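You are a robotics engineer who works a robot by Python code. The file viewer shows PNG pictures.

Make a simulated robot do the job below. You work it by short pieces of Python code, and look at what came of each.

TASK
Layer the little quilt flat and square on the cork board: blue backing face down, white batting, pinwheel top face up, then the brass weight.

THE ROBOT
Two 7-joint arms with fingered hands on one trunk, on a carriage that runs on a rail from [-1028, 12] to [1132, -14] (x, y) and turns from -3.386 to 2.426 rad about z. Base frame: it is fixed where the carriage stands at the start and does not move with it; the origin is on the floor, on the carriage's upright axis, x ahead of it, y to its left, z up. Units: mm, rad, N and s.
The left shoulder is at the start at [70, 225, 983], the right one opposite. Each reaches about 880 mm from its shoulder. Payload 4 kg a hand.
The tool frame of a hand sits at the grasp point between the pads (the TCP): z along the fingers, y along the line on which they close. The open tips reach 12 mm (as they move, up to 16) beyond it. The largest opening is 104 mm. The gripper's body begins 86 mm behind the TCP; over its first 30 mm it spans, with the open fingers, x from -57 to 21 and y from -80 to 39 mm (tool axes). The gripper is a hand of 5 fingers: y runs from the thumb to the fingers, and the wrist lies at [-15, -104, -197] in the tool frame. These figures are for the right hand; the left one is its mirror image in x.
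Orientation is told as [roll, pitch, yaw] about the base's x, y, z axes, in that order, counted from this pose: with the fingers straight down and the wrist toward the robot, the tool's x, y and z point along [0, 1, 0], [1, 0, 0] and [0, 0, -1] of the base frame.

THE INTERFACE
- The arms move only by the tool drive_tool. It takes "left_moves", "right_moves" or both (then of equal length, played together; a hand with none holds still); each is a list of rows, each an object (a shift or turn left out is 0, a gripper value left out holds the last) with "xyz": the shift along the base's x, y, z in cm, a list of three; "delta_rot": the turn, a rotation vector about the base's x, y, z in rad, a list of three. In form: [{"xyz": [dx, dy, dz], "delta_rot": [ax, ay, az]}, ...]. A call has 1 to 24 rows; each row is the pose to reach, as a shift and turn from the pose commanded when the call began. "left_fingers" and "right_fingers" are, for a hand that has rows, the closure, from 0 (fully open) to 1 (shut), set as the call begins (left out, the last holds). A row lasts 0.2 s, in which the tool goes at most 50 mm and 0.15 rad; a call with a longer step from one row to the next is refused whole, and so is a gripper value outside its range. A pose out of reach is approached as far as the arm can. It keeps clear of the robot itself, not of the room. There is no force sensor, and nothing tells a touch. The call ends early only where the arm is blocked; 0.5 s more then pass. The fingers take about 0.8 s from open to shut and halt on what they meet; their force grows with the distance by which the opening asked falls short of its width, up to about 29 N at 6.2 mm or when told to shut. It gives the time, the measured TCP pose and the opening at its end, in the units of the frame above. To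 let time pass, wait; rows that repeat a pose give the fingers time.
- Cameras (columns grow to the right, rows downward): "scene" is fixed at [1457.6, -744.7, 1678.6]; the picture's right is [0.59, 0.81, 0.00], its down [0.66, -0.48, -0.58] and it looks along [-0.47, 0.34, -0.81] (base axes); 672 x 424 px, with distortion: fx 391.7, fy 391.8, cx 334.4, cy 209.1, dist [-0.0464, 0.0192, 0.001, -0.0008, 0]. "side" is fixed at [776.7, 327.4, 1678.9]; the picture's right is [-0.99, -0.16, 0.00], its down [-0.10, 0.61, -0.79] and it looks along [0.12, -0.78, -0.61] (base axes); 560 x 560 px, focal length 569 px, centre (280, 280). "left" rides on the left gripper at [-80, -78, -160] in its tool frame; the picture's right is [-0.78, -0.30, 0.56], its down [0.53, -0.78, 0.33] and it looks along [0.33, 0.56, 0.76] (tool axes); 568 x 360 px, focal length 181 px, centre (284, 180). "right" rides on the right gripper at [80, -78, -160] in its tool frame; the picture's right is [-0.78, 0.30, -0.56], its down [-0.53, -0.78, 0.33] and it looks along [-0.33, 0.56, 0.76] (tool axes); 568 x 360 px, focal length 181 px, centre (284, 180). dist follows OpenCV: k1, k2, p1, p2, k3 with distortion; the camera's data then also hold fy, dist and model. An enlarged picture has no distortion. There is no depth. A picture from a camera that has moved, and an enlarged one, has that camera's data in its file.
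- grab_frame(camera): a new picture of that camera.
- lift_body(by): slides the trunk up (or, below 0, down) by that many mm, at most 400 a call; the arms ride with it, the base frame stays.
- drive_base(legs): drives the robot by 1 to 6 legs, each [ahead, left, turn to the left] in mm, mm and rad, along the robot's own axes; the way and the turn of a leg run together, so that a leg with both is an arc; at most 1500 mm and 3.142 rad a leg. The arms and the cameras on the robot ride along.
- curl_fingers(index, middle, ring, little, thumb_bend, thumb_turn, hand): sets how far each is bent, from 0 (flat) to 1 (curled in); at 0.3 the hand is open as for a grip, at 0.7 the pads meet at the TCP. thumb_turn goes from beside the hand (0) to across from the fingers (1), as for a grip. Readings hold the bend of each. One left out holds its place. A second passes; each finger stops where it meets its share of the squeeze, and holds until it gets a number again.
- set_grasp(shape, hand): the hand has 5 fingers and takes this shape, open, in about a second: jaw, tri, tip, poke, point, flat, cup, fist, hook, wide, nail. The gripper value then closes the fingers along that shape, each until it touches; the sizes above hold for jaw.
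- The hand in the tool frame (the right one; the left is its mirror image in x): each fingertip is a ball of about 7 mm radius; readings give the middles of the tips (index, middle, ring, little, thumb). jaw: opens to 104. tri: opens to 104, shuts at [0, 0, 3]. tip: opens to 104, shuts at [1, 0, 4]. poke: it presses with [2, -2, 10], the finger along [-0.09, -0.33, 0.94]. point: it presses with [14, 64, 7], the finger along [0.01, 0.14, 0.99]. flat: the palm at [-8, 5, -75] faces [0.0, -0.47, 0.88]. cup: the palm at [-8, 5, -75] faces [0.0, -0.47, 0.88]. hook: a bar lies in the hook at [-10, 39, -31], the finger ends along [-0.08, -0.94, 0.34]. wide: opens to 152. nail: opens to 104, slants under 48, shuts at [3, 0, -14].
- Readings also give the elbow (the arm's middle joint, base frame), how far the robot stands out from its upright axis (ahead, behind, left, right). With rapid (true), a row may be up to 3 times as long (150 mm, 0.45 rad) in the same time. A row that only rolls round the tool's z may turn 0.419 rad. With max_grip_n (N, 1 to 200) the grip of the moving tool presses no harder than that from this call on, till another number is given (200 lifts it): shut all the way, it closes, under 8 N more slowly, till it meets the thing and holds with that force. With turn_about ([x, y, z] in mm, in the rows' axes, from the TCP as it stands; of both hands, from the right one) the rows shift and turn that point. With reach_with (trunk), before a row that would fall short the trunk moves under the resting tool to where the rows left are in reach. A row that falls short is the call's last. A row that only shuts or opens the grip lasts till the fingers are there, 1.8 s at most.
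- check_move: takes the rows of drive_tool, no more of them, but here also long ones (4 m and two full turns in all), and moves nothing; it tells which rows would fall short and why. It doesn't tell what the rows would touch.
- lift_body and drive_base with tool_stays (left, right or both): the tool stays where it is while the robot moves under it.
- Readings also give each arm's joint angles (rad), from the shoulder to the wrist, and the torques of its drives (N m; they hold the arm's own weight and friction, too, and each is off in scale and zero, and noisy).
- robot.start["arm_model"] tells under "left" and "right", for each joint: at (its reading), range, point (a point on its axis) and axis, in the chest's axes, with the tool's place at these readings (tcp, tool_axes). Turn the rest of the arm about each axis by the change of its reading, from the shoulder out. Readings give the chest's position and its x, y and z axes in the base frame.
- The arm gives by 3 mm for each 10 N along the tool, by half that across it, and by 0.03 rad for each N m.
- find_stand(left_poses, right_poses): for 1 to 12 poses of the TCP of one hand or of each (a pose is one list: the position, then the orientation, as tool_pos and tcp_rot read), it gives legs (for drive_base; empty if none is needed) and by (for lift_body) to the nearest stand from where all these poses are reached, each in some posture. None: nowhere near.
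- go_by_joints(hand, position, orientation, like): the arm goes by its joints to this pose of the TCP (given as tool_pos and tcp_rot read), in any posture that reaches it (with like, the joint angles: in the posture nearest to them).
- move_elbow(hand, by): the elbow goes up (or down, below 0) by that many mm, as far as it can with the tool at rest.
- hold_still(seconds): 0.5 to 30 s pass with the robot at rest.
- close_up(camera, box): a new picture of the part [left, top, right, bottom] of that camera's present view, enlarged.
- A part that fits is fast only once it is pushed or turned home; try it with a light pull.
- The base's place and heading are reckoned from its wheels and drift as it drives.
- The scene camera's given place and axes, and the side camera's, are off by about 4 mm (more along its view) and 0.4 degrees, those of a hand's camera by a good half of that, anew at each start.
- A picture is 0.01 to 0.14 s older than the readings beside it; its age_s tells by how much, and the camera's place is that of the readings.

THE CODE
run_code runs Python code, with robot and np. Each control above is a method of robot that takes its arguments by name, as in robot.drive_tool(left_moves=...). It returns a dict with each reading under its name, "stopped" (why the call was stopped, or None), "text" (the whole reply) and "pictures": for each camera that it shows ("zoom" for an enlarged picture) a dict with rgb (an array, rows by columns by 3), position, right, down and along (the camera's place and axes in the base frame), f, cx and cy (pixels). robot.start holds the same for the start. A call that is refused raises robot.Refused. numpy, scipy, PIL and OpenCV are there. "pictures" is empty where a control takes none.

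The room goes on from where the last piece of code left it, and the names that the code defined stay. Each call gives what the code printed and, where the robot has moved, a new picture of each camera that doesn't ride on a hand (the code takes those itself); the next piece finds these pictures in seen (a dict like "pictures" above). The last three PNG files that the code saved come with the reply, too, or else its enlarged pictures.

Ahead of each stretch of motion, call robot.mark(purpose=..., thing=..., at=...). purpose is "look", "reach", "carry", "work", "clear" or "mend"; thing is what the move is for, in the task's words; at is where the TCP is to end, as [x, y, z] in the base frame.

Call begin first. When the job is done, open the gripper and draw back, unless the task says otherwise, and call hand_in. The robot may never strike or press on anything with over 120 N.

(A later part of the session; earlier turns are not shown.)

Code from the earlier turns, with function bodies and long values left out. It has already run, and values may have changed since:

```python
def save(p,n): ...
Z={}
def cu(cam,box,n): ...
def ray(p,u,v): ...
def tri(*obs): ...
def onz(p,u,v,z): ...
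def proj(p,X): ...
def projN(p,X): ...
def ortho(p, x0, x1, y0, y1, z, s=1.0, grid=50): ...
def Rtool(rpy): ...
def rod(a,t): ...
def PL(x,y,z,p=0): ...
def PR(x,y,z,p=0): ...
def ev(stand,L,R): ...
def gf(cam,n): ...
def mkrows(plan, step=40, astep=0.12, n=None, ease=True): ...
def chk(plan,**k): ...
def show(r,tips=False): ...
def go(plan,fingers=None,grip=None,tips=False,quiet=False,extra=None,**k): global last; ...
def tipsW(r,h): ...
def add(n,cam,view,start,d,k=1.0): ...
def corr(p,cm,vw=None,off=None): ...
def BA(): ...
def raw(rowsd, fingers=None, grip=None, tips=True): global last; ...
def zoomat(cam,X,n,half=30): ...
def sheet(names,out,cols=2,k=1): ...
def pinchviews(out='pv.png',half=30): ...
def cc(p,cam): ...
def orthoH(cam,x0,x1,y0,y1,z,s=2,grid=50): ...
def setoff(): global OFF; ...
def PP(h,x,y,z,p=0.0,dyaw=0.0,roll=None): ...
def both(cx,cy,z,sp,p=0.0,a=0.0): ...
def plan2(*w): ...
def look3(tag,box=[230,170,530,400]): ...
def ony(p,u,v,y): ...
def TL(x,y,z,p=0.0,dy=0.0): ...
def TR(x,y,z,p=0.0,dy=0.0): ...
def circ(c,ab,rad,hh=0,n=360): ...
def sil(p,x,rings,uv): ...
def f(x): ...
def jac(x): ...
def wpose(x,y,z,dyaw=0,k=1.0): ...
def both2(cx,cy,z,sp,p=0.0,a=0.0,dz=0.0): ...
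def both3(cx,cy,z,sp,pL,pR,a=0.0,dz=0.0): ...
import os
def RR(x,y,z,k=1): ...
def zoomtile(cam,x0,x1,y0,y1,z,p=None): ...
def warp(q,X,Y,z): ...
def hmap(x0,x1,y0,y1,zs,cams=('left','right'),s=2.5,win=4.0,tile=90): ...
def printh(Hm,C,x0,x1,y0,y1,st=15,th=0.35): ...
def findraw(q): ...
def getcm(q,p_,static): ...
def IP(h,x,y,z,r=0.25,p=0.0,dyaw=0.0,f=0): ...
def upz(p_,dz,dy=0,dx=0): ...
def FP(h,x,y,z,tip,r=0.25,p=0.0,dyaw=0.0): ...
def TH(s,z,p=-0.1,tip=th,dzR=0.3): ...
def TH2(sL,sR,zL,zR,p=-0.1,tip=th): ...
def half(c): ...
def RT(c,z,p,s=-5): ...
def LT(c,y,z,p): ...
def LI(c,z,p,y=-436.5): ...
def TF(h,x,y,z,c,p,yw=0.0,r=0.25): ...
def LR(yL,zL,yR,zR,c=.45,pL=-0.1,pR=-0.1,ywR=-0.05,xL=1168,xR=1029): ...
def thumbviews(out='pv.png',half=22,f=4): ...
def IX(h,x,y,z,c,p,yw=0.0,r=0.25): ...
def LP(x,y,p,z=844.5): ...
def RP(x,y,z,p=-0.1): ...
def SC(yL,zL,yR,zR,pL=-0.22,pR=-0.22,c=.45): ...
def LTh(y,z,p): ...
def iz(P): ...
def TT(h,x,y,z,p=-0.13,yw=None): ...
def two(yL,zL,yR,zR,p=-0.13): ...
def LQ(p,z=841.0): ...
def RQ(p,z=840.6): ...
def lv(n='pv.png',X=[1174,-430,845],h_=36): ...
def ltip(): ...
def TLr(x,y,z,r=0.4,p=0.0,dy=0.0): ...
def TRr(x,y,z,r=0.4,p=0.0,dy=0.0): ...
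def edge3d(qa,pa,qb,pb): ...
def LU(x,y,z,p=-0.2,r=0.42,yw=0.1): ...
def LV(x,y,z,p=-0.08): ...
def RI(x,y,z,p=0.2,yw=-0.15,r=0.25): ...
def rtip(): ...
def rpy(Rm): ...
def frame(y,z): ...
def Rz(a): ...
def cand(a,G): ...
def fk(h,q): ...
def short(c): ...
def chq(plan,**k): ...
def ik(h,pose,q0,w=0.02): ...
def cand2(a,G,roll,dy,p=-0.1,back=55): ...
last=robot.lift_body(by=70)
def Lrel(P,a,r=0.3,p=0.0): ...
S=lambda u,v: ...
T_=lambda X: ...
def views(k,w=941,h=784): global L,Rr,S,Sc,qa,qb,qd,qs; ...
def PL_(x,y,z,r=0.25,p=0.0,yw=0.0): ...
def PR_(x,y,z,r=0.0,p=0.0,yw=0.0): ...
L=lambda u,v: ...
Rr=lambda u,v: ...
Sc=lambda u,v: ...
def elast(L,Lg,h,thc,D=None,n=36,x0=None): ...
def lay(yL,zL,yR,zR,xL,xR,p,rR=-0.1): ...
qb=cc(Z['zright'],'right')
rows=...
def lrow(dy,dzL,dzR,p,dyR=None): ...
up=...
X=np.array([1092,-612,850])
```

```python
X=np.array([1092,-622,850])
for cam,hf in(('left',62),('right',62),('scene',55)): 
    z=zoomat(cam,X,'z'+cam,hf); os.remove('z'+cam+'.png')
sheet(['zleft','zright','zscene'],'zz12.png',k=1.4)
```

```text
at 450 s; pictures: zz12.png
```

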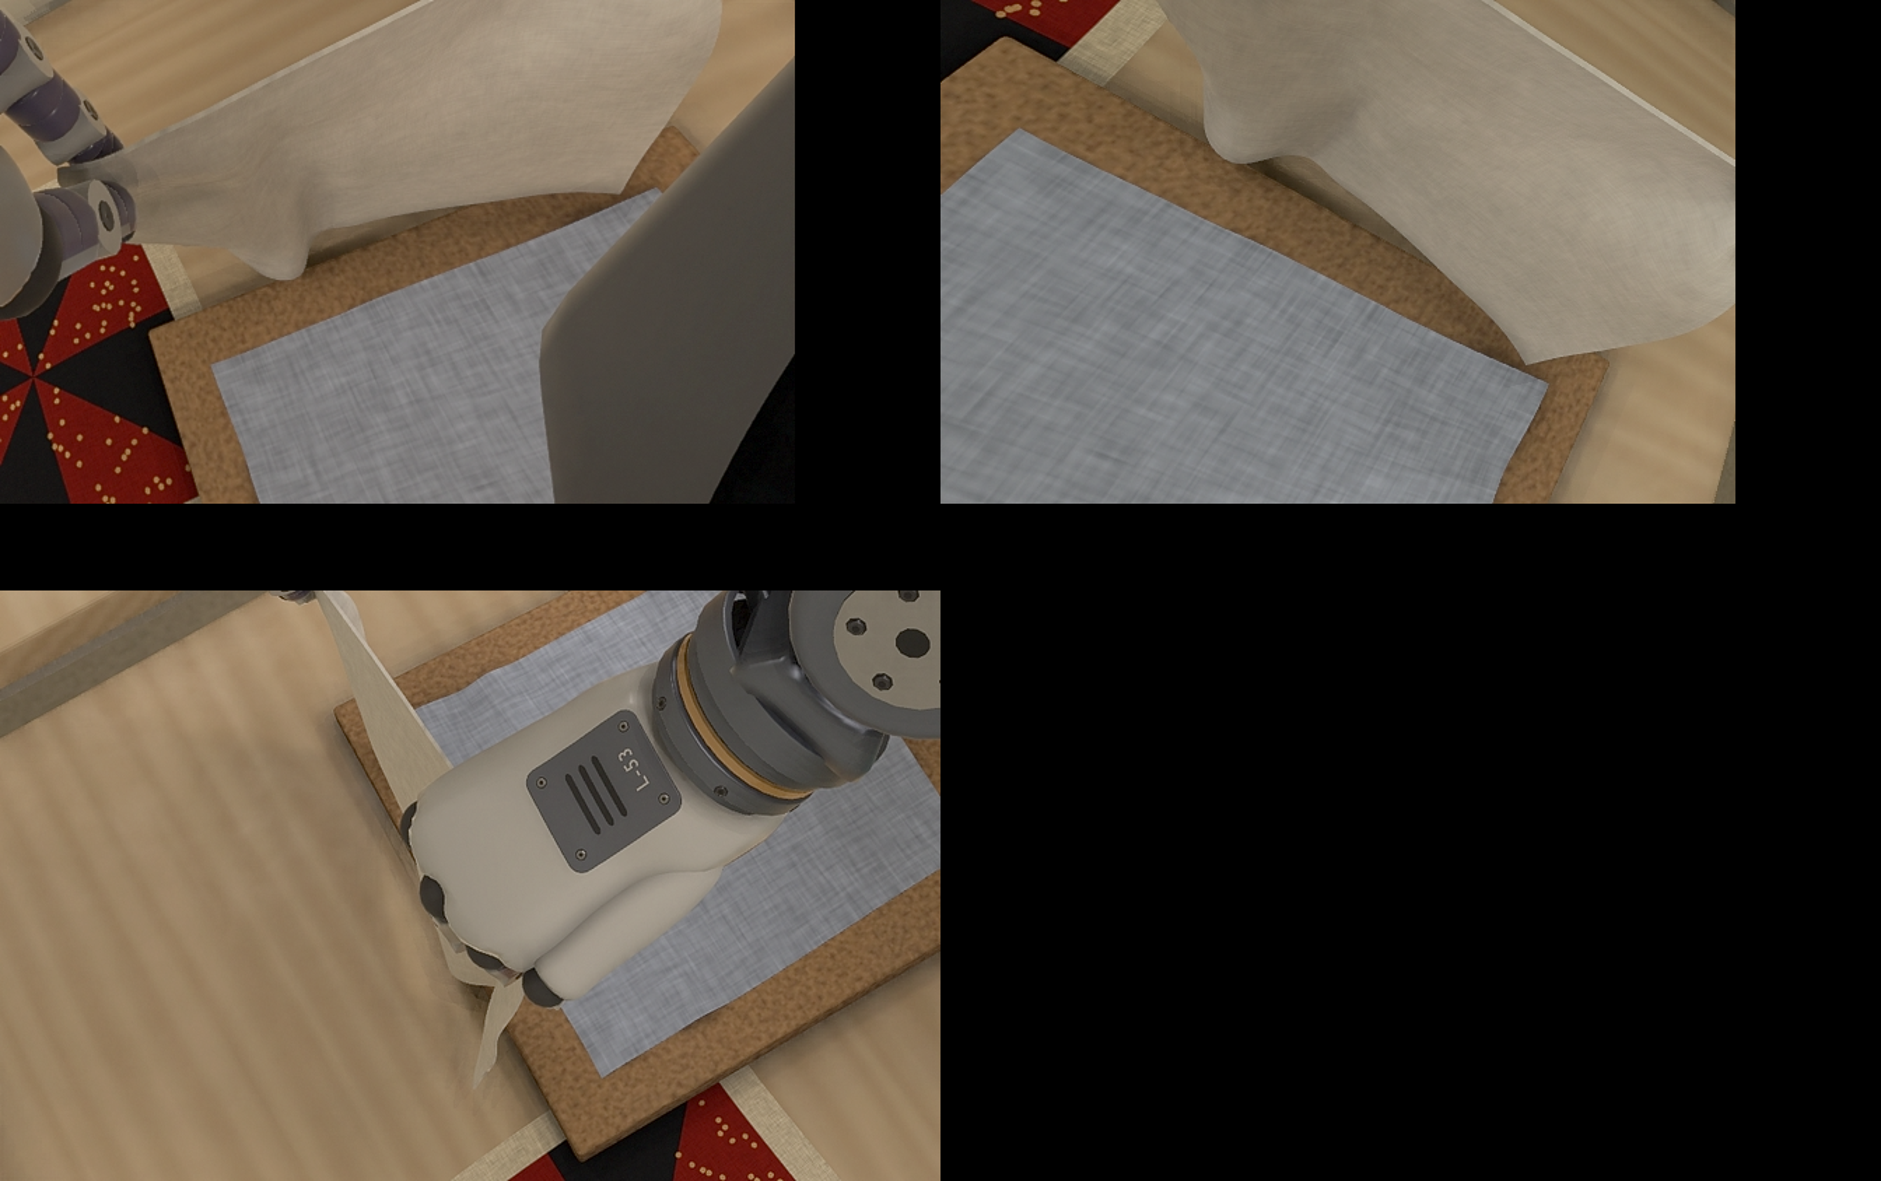

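View /workdir/runs/start0/zz12.png

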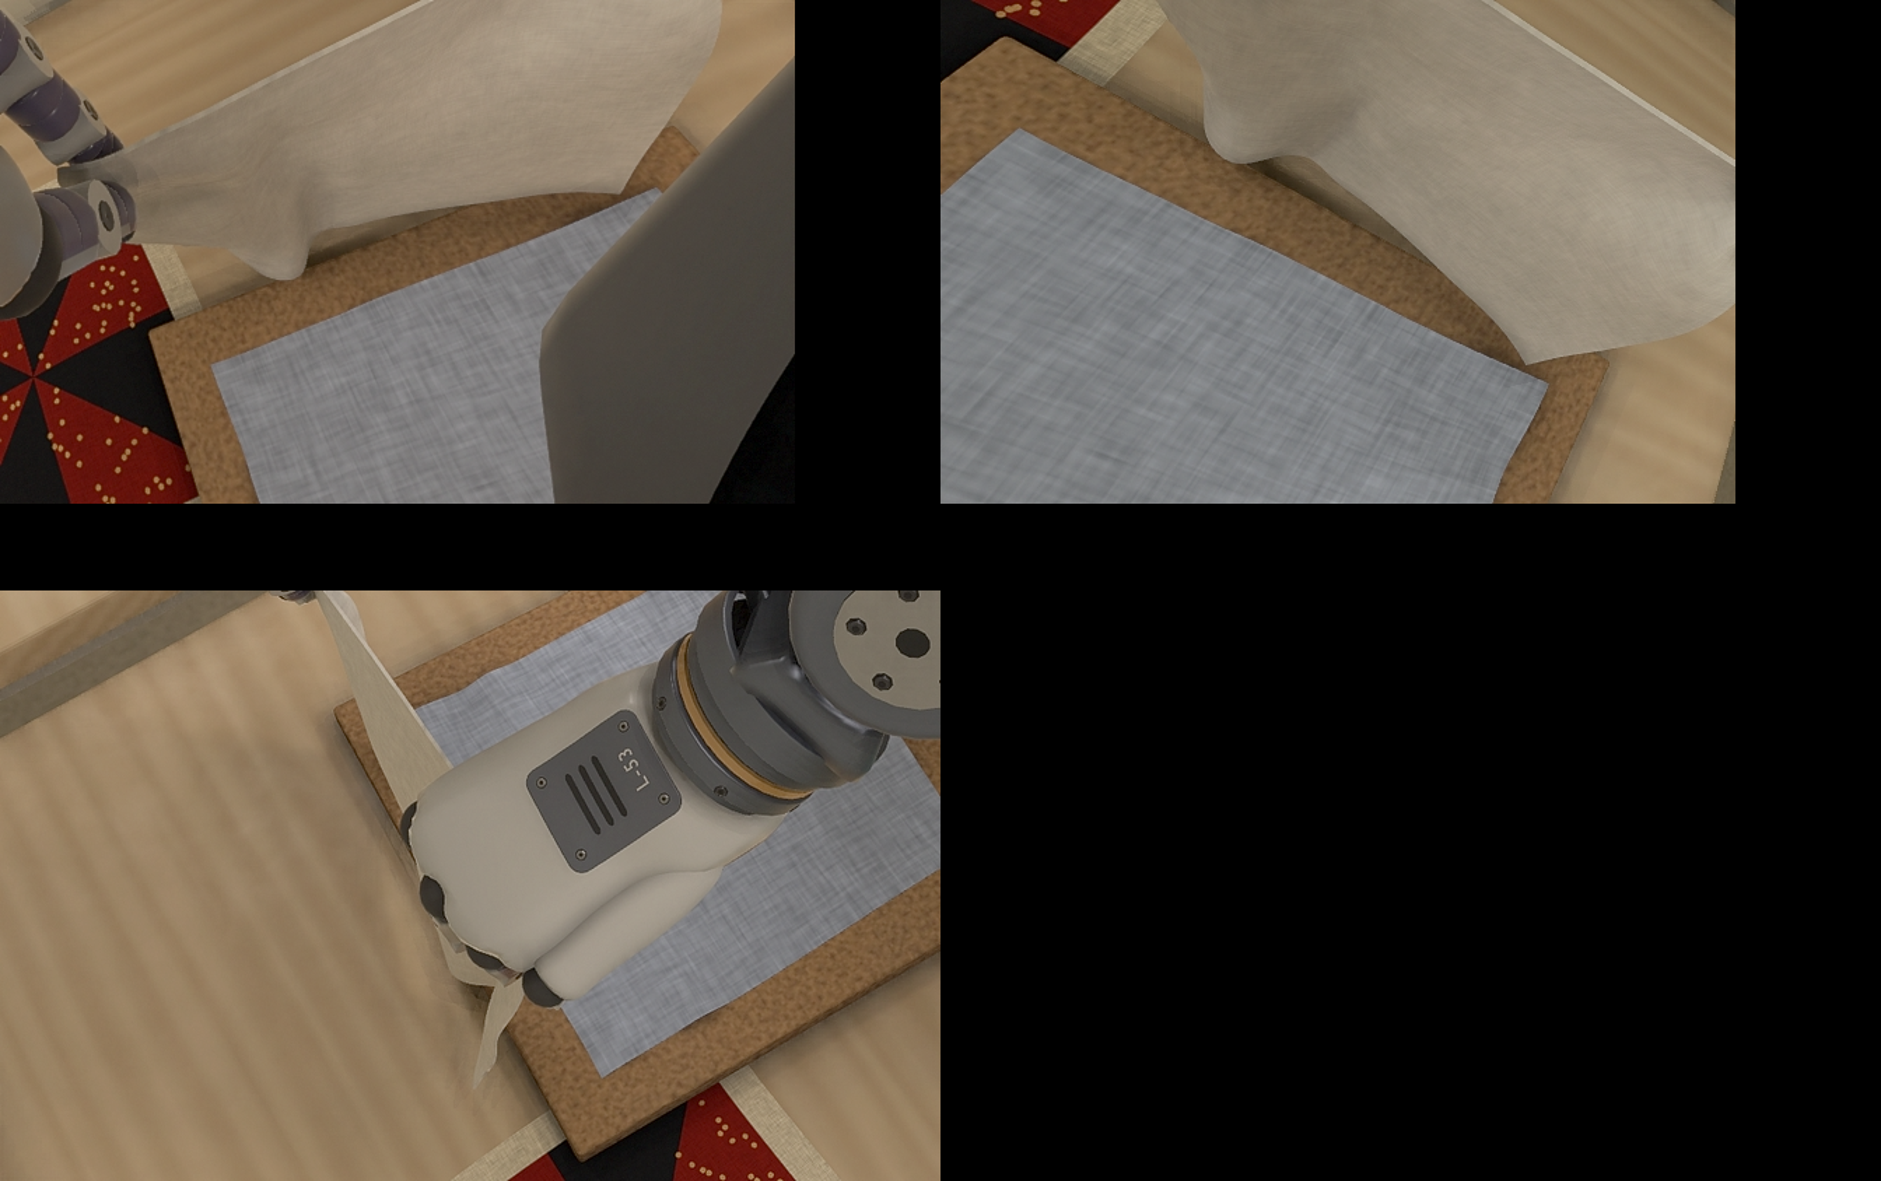

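```python
robot.mark(purpose='carry',thing='white batting',at=[1104,-445,862])
seq=[((3,-3),(-5,-2),-0.08),((7,-8),(-9,-8),-0.08),((14,-13),(-4,-12),-0.08),((28,-15.5),(10,-13.5),-0.07),((45,-19),(28,-14.5),-0.06),((62,-25),(48,-17.5),-0.05),((77,-34),(65,-26),-0.05),((89,-45),(78,-37),-0.06),((97,-54),(87,-46),-0.08)]
rows=[lrow(a_[0],a_[1],b_[1],p_,b_[0]) for a_,b_,p_ in seq]
raw({'left':[r_[0] for r_ in rows],'right':[r_[1] for r_ in rows]},tips=False)
X=np.array([1092,-600,850])
for cam,hf in(('left',70),('right',70)): 
    z=zoomat(cam,X,'z'+cam,hf); os.remove('z'+cam+'.png')
sheet(['zleft','zright'],'zz13.png',k=1.4)
sheet([orthoH('scene',970,1220,-660,-520,836,5,10)],'o.png',cols=1)
```

```text
left [1174.9 -542.1  959.2] [-0.25, -0.078, -1.641] dev [ 0.   1.  -0.5] w 0.0 q [ 1.15  0.84 -1.39  2.03  0.71 -1.01  1.23]
right [1018.2 -540.1  964.6] [-0.103, -0.075, -1.64] dev [-0.1  0.6  0.6] w 0.2 q [ 1.36  0.44 -1.62  1.97 -2.51  1.71 -1.49]
chest [1026.0, -11.6, 1240.5] t 452.6
at 453 s; pictures: scene, side, zz13.png, o.png
```

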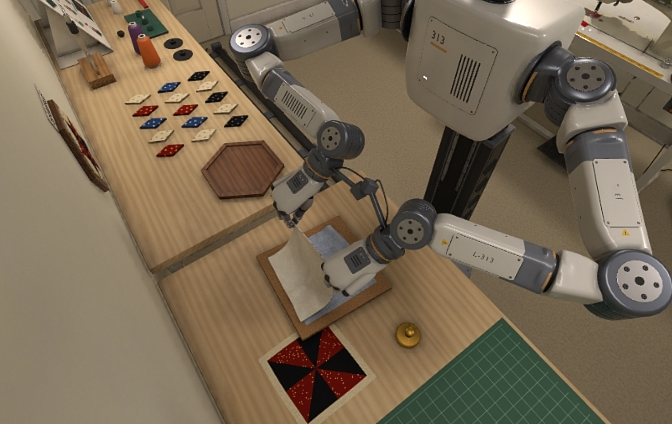

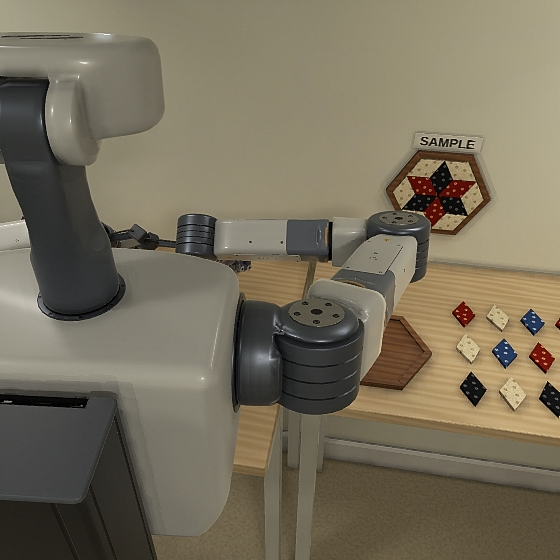

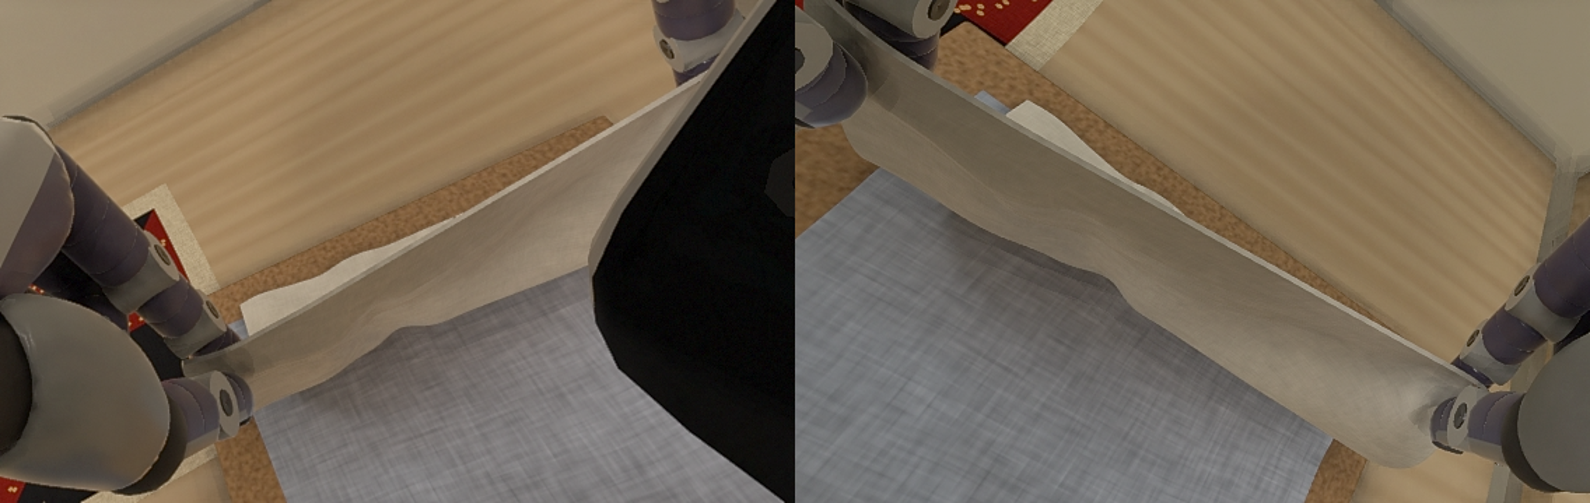

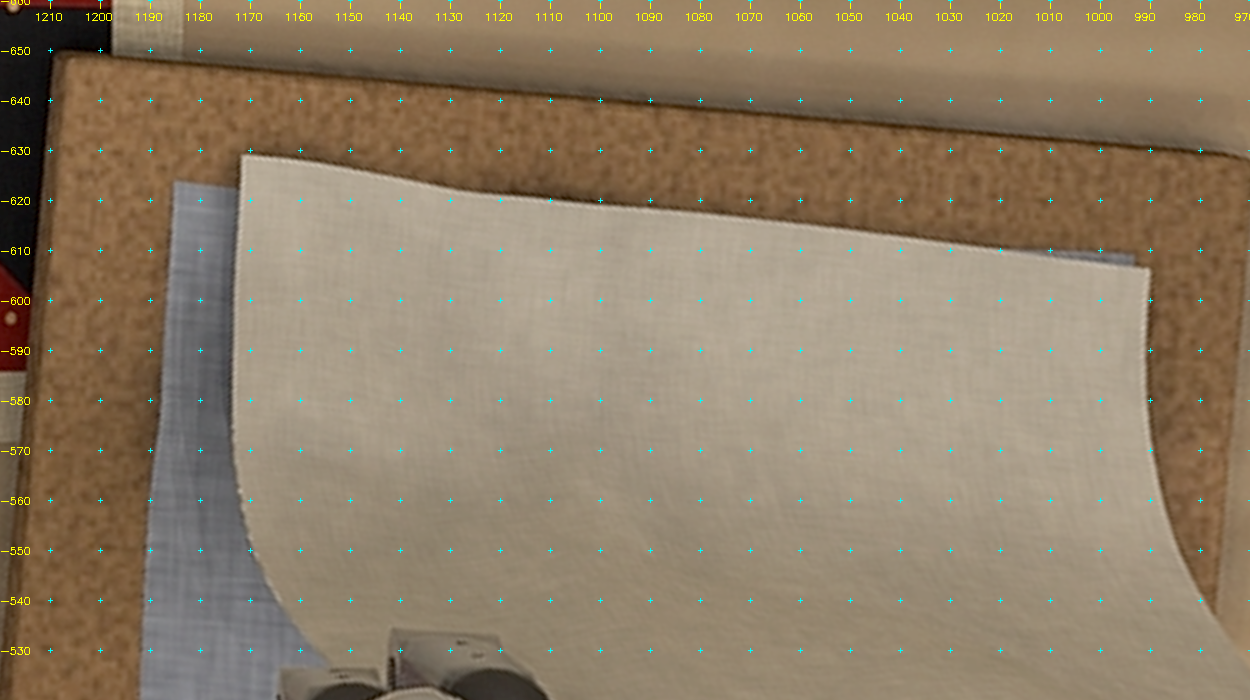

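```python
def dragD(L,Lg,h,thc,mu):
    D0,N,_,t=elast(L,Lg,h,thc);lo,hi=D0,np.sqrt(L*L-h*h)
    for i in range(12):
        m=(lo+hi)/2;Dd,N,F,t2=elast(L,Lg,h,thc,D=m,x0=t)
        if F>mu*N: hi=m
        else: lo=m
    return round(D0),round(lo),round(N)
for Lg in(40,50):
    for mu in(0.6,1.0):
        print(Lg,mu,[(h,)+dragD(173,Lg,h,1.4,mu) for h in(121,105,90,75,60,45,30)])
```

```text
40 0.6 [(121, 89, 100, 36), (105, 104, 112, 45), (90, 117, 125, 56), (75, 129, 136, 69), (60, 141, 145, 84), (45, 150, 153, 103), (30, 159, 160, 135)]
40 1.0 [(121, 89, 103, 30), (105, 104, 115, 37), (90, 117, 127, 47), (75, 129, 138, 59), (60, 141, 147, 72), (45, 150, 155, 91), (30, 159, 161, 120)]
50 0.6 [(121, 98, 106, 41), (105, 109, 116, 47), (90, 122, 127, 58), (75, 133, 137, 72), (60, 143, 146, 90), (45, 151, 153, 116), (30, 159, 160, 163)]
50 1.0 [(121, 98, 108, 34), (105, 109, 119, 41), (90, 122, 128, 49), (75, 133, 138, 62), (60, 143, 147, 78), (45, 151, 154, 102), (30, 159, 161, 145)]
at 453 s; pictures: none, as the robot has not moved
```

```python
rows=[lay(-530,952,-533,954,1176,1021.5,-0.1),lay(-516,944,-520,946,1179.5,1025,-0.13),lay(-503,934,-505,935,1182.5,1028,-0.16),lay(-495,927,-496,927,1184,1029.3,-0.19),lay(-493,925,-493,925,1184,1029.3,-0.2)]
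print(chq({'left':[rows[-1][0]],'right':[rows[-1][1]]},step=15))
raw({'left':[r_[0] for r_ in rows],'right':[r_[1] for r_ in rows]},tips=False);print(last['right_elbow'],last['left_elbow'])
sheet([orthoH('scene',970,1220,-660,-480,836,5,10)],'o.png',cols=1)
```

```text
every row is in reach
left [1185.8 -496.7  929.5] [-0.252, -0.195, -1.64] dev [ 0.2 -0.1  0.4] w 0.0 q [ 0.99  0.96 -1.42  2.2   0.37 -0.95  1.39]
right [1029.2 -493.5  930.8] [-0.1, -0.199, -1.64] dev [ 0.6 -0.2 -0.2] w 0.2 q [ 1.47  0.33 -1.92  2.08 -2.58  1.74 -1.15]
chest [1025.3, -12.5, 1238.0] t 454.1
[749.2, -440.7, 1199.3] [1539.3, -209.2, 1126.8]
at 454 s; pictures: scene, side, o.png
```

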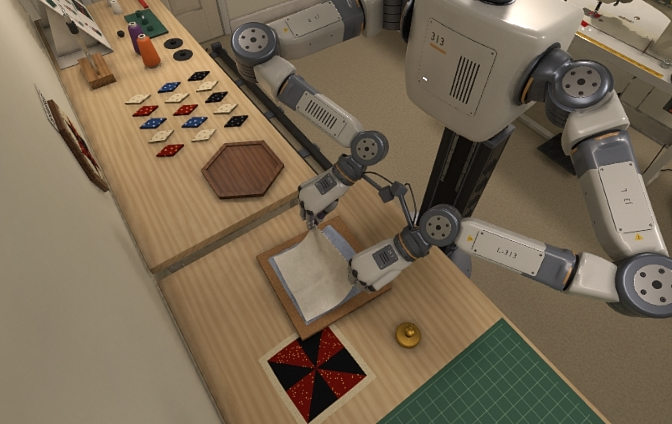

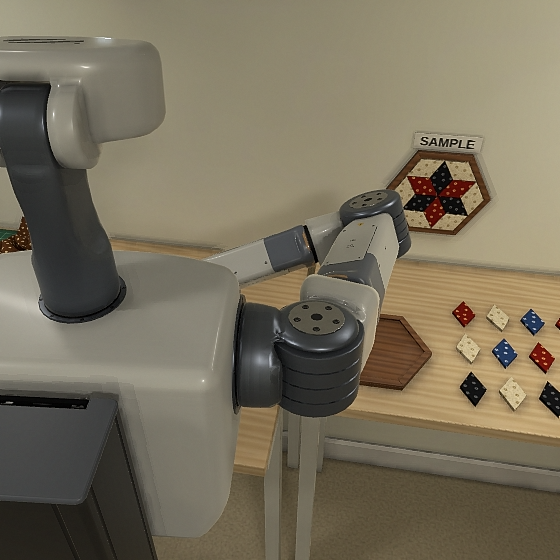

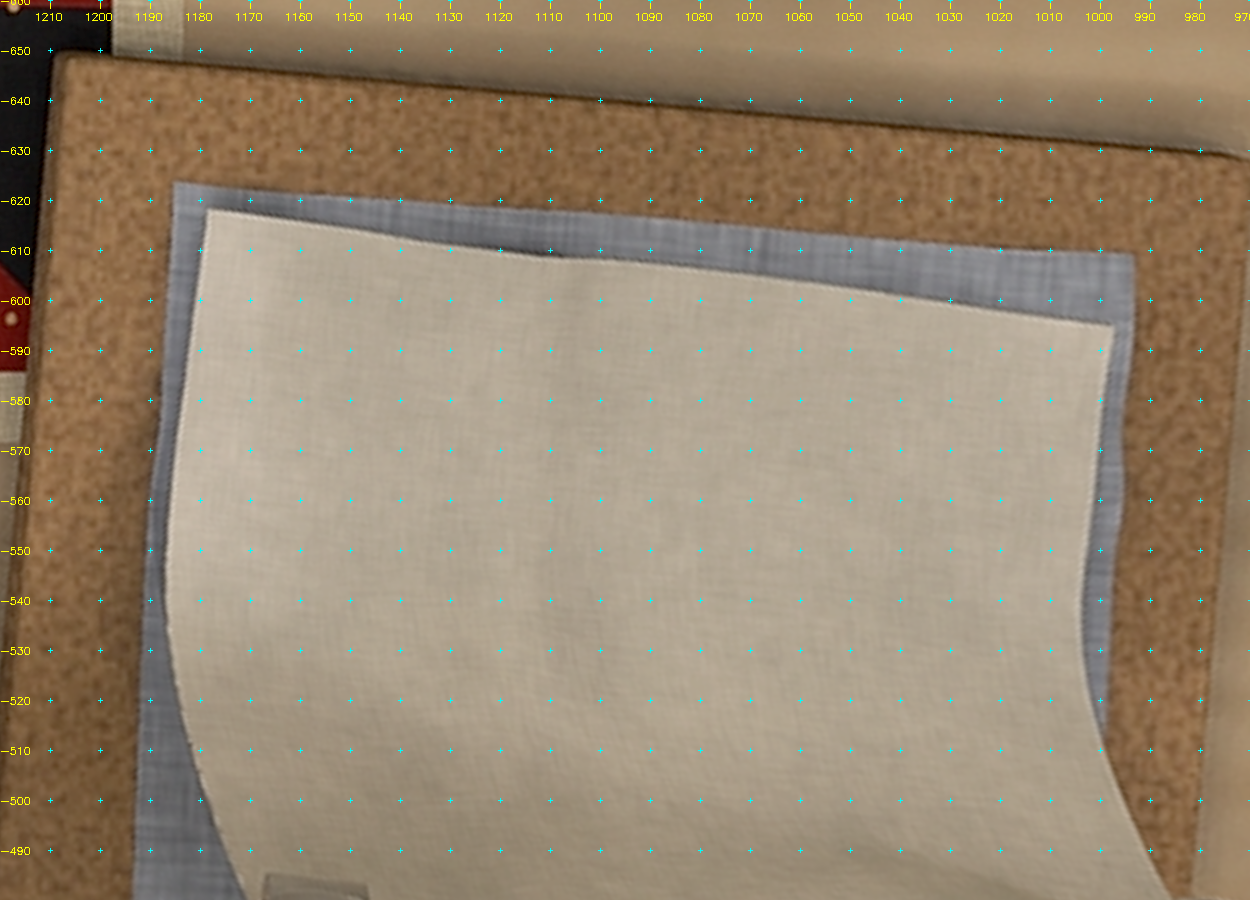

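```python
for Lg in(40,50):
  for h in(135,120,105,90,70):
    D0,N,_,t=elast(165,Lg,h,1.4);out=[]
    for dd in(10,20,30,40,55,70):
        Dd,N,F,t=elast(165,Lg,h,1.4,D=D0-dd,x0=t);out.append((dd,round(F/N,2),round(N)))
    print(Lg,h,round(D0),out)
```

```text
40 135 71 [(10, np.float64(-0.22), 56), (20, np.float64(-0.32), 65), (30, np.float64(-0.38), 72), (40, np.float64(-0.4), 79), (55, np.float64(-0.39), 89), (70, np.float64(-0.35), 100)]
40 120 83 [(10, np.float64(-0.24), 60), (20, np.float64(-0.35), 73), (30, np.float64(-0.39), 84), (40, np.float64(-0.41), 92), (55, np.float64(-0.41), 102), (70, np.float64(-0.4), 108)]
40 105 96 [(10, np.float64(-0.25), 80), (20, np.float64(-0.34), 97), (30, np.float64(-0.37), 110), (40, np.float64(-0.38), 121), (55, np.float64(-0.37), 131), (70, np.float64(-0.35), 137)]
40 90 109 [(10, np.float64(-0.28), 102), (20, np.float64(-0.36), 125), (30, np.float64(-0.38), 143), (40, np.float64(-0.37), 156), (55, np.float64(-0.34), 169), (70, np.float64(-0.31), 174)]
40 70 125 [(10, np.float64(-0.35), 142), (20, np.float64(-0.42), 181), (30, np.float64(-0.4), 212), (40, np.float64(-0.36), 232), (55, np.float64(-0.3), 245), (70, np.float64(-0.25), 246)]
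50 135 79 [(10, np.float64(-0.29), 79), (20, np.float64(-0.38), 94), (30, np.float64(-0.42), 106), (40, np.float64(-0.42), 116), (55, np.float64(-0.4), 132), (70, np.float64(-0.34), 148)]
50 120 92 [(10, np.float64(-0.31), 74), (20, np.float64(-0.44), 89), (30, np.float64(-0.49), 104), (40, np.float64(-0.5), 119), (55, np.float64(-0.48), 137), (70, np.float64(-0.44), 150)]
50 105 102 [(10, np.float64(-0.36), 89), (20, np.float64(-0.47), 118), (30, np.float64(-0.49), 142), (40, np.float64(-0.48), 161), (55, np.float64(-0.44), 182), (70, np.float64(-0.4), 194)]
50 90 114 [(10, np.float64(-0.41), 119), (20, np.float64(-0.5), 159), (30, np.float64(-0.5), 192), (40, np.float64(-0.47), 218), (55, np.float64(-0.41), 243), (70, np.float64(-0.35), 254)]
50 70 128 [(10, np.float64(-0.51), 175), (20, np.float64(-0.56), 246), (30, np.float64(-0.52), 305), (40, np.float64(-0.45), 345), (55, np.float64(-0.37), 375), (70, np.float64(-0.29), 380)]
at 454 s; pictures: none, as the robot has not moved
```

```python
robot.mark(purpose='mend',thing='white batting',at=[1090,-636,1010])
up=[lay(-505,932,-508,932,1183,1028.5,-0.18),lay(-530,952,-535,952,1180,1025.5,-0.12),lay(-558,975,-561,973,1176.5,1022.5,-0.08),lay(-586,994,-586,990,1172.5,1019,-0.08),lay(-610,1006,-608,1002,1169.5,1016,-0.08),lay(-624,1012,-624,1008,1168,1014,-0.08),lay(-629,1012,-631,1007,1167.5,1013.5,-0.08),lay(-629,1011,-632,1005.5,1167.5,1013.5,-0.08)]
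raw({'left':[r_[0] for r_ in up],'right':[r_[1] for r_ in up]},tips=False)
X=np.array([1092,-625,850])
for cam,hf in(('left',62),('right',62),('scene',55)): 
    z=zoomat(cam,X,'z'+cam,hf); os.remove('z'+cam+'.png')
sheet(['zleft','zright','zscene'],'zz14.png',k=1.4)
```

```text
left [1169.3 -632.6 1014.2] [-0.253, -0.081, -1.643] dev [ 0.2  0.5 -0.5] w 0.0 q [ 1.33  0.68 -1.37  1.72  0.95 -1.    1.03]
right [1012.7 -632.6 1011.4] [-0.102, -0.078, -1.639] dev [-0.1  0.2 -0.1] w 0.2 q [ 1.69  0.41 -1.83  1.7  -2.23  1.4  -1.58]
chest [1025.3, -11.9, 1235.7] t 456.2
at 457 s; pictures: scene, side, zz14.png
```

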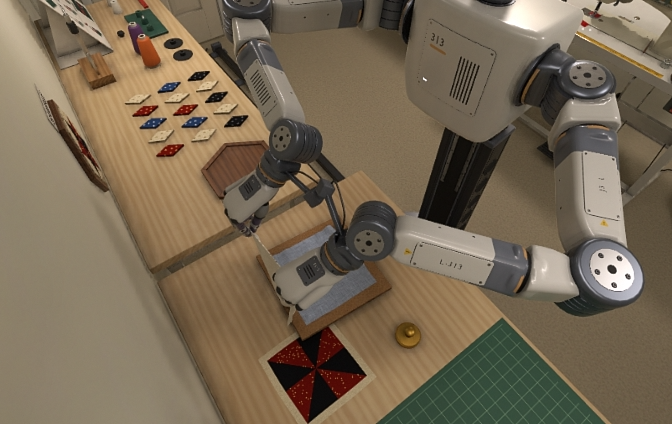

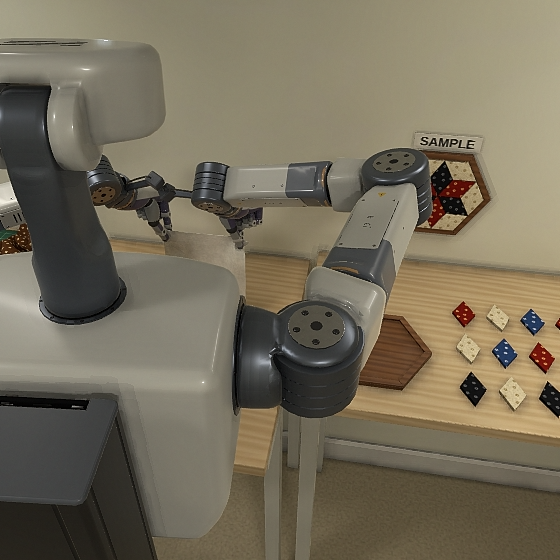

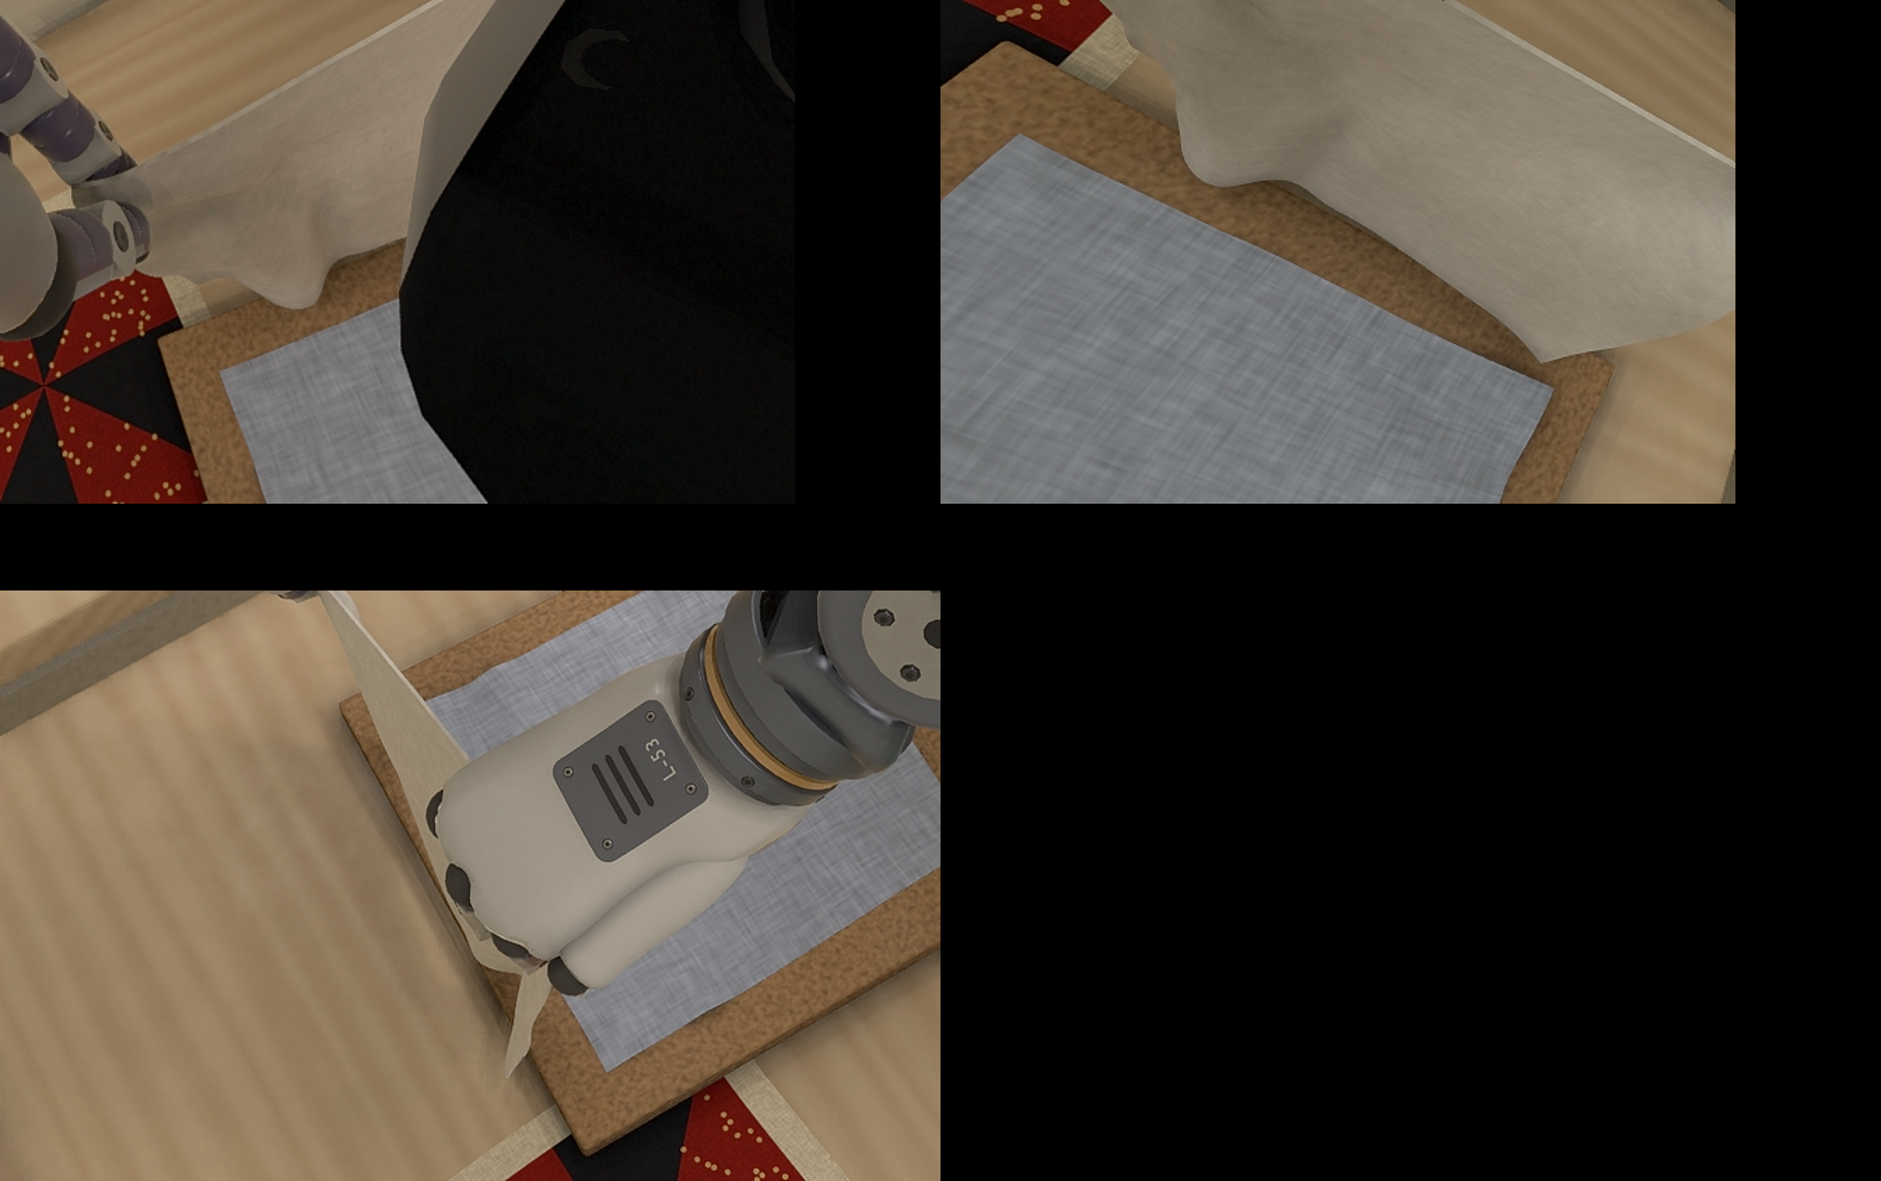

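```python
def lay(yL,zL,yR,zR,xL,xR,p,rR=-0.1,rL=0.32): return PL_(xL,yL,zL,rL,p,0),PR_(xR,yR,zR,rR,p,0)
def lrow(dy,dzL,dzR,p,dyR): return lay(-636+dy,1010+dzL,-636+dyR*1.03,1004+dzR,1168+0.075*dy,1014+0.075*dyR,p)
robot.mark(purpose='carry',thing='white batting',at=[1104,-445,862])
seq=[((6,-3),(-2,-2),-0.08),((7,-8),(-8,-8),-0.08),((14,-13),(-4,-12),-0.08),((28,-15.5),(10,-13.5),-0.07),((45,-19),(28,-15),-0.06),((62,-25),(48,-18.5),-0.05),((77,-34),(65,-27),-0.05),((89,-45),(78,-38),-0.06),((100,-56),(90,-49),-0.08),((113,-68),(103,-61),-0.12),((119,-74),(108,-67),-0.14)]
rows=[lrow(a_[0],a_[1],b_[1],p_,b_[0]) for a_,b_,p_ in seq]
raw({'left':[r_[0] for r_ in rows],'right':[r_[1] for r_ in rows]},tips=False)
sheet([orthoH('scene',970,1220,-660,-500,836,5,10)],'o.png',cols=1)
```

```text
left [1178.9 -521.2  941.2] [-0.322, -0.139, -1.639] dev [ 0.1 -0.3  1.4] w 0.0 q [ 1.05  0.93 -1.38  2.1   0.58 -0.89  1.31]
right [1022.8 -525.7  941.7] [-0.097, -0.14, -1.637] dev [ 1.4 -0.4 -1.3] w 0.2 q [ 1.58  0.37 -1.94  2.02 -2.45  1.59 -1.21]
chest [1025.3, -11.9, 1235.3] t 459.4
at 459 s; pictures: scene, side, o.png
```

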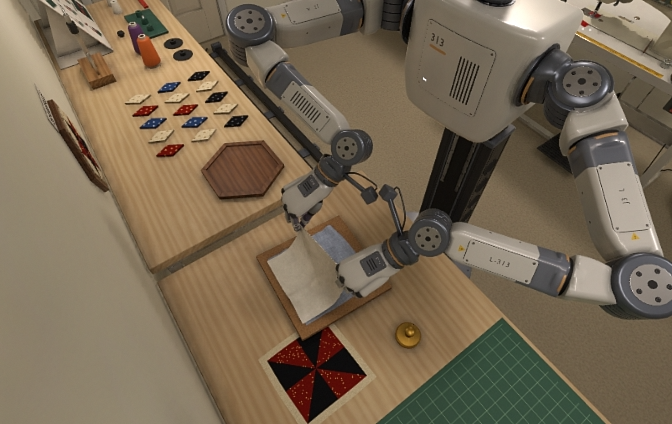

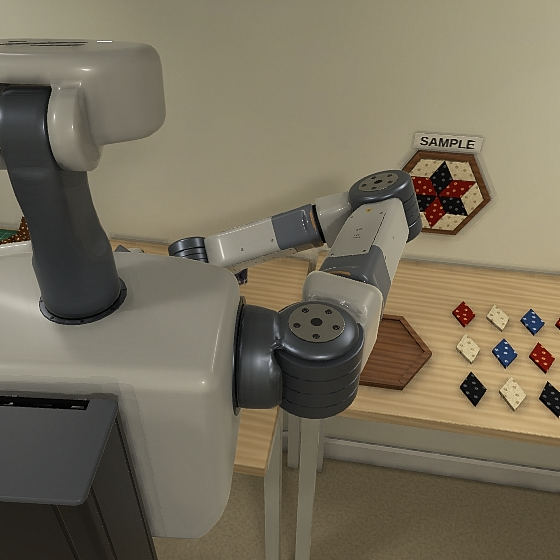

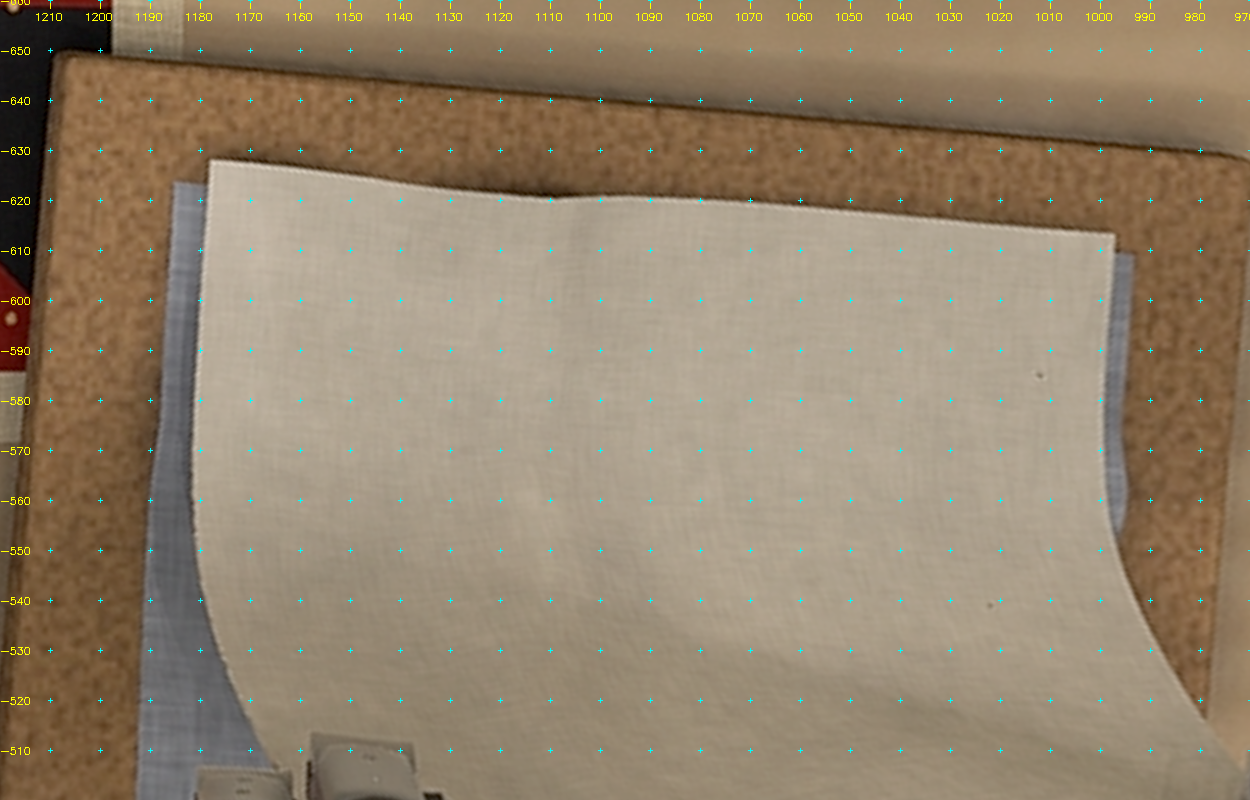

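```python
rows=[lay(-509,932,-517,933,1179.5,1024.5,-0.16),lay(-501,928,-509,928,1182,1027,-0.18),lay(-496.5,925.5,-504.5,925.5,1183,1028,-0.2),lay(-495,925,-503,925,1183,1028,-0.2)]
raw({'left':[r_[0] for r_ in rows],'right':[r_[1] for r_ in rows]},tips=False);print(last['right_elbow'],last['left_elbow'])
sheet([orthoH('scene',970,1220,-660,-480,836,5,10)],'o.png',cols=1)
```

```text
left [1184.7 -497.5  928.7] [-0.322, -0.202, -1.64] dev [-0.2  1.1 -0.3] w 0.0 q [ 0.95  0.98 -1.37  2.18  0.39 -0.86  1.39]
right [1028.1 -503.5  931.1] [-0.103, -0.2, -1.638] dev [ 0.8 -0.2  0.1] w 0.2 q [ 1.54  0.31 -1.98  2.06 -2.53  1.68 -1.11]
chest [1025.3, -11.8, 1235.3] t 460.7
[755.3, -442.1, 1218.8] [1543.0, -200.6, 1118.9]
at 461 s; pictures: scene, side, o.png
```

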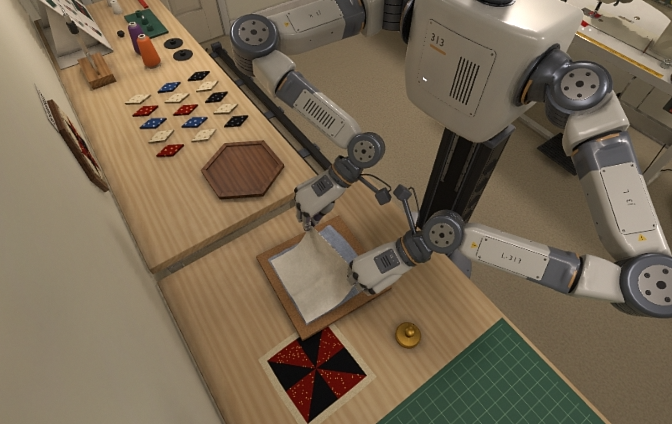

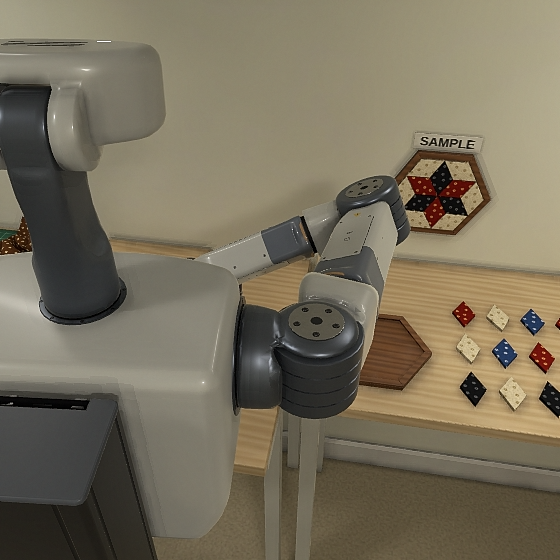

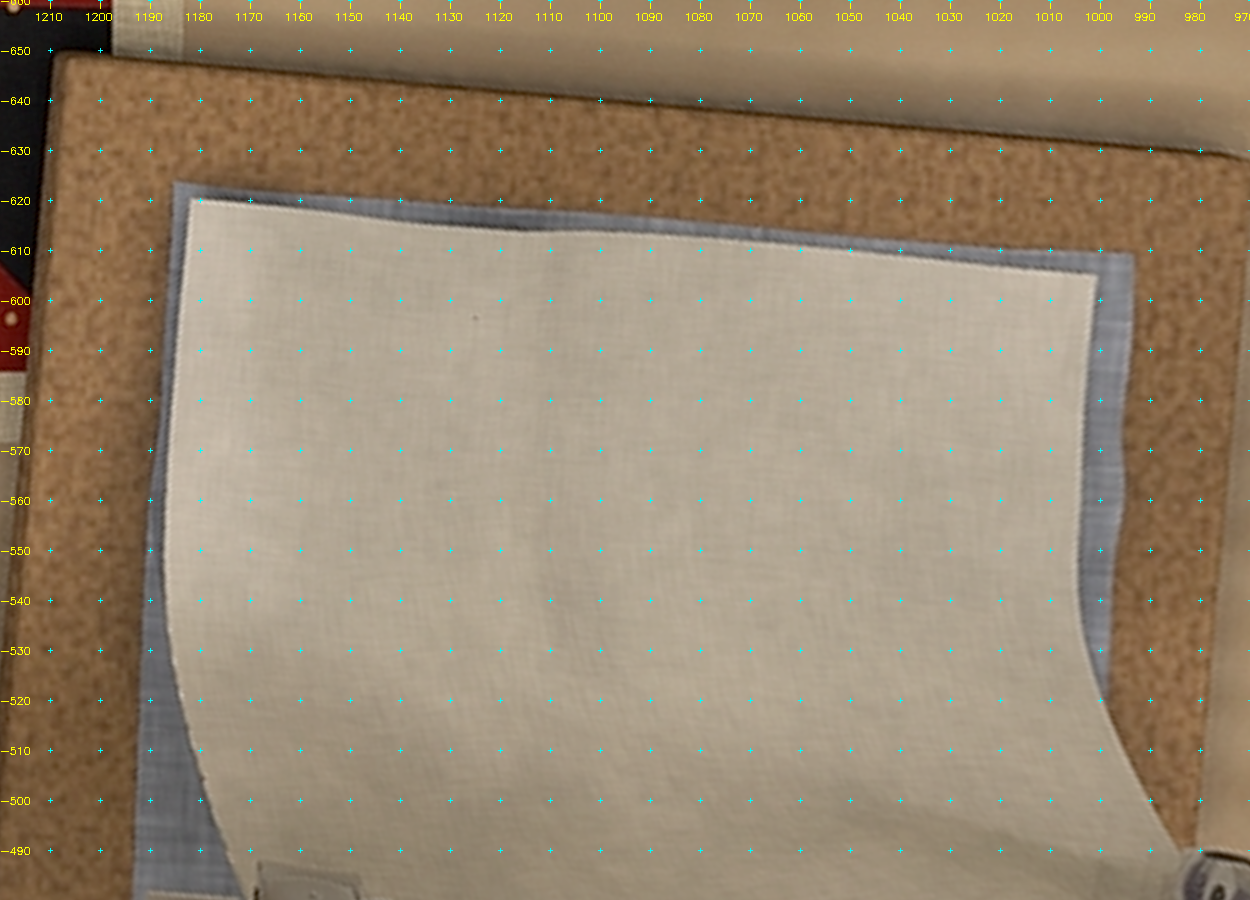

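```python
rows=[lay(-493,918,-501.5,918,1183,1028,-0.22),lay(-488.5,908,-497.5,908,1183.3,1028.3,-0.26),lay(-481,896,-490.5,896,1183.8,1028.8,-0.3),lay(-474,884,-484,884,1184.3,1029.3,-0.34),lay(-468.5,873,-479,873,1184.7,1029.7,-0.37),lay(-465.5,866,-476,866,1185,1030,-0.38)]
t=chq({'left':[rows[2][0],rows[-1][0]],'right':[rows[2][1],rows[-1][1]]},step=15);print(t)
if t.startswith('every'):
    raw({'left':[r_[0] for r_ in rows],'right':[r_[1] for r_ in rows]},tips=False);print(last['right_elbow'],last['left_elbow'])
    sheet([orthoH('scene',970,1230,-660,-380,836,3.5,20)],'o.png',cols=1)
    pinchviews('pv.png',36)
```

```text
every row is in reach
left [1185.7 -467.8  872.5] [-0.32, -0.378, -1.639] dev [-1.3  0.5  2. ] w 0.0 q [ 0.59  1.   -1.32  2.17 -0.21 -0.74  1.62]
right [1030.2 -474.9  869.2] [-0.097, -0.376, -1.638] dev [ 0.8  0.6 -2.5] w 0.2 q [ 1.42  0.16 -2.2   2.02 -2.77  1.83 -0.86]
chest [1024.9, -12.6, 1241.1] t 462.3
[805.9, -437.5, 1176.1] [1539.1, -148.0, 1076.1]
at 462 s; pictures: scene, side, o.png, pv.png
```

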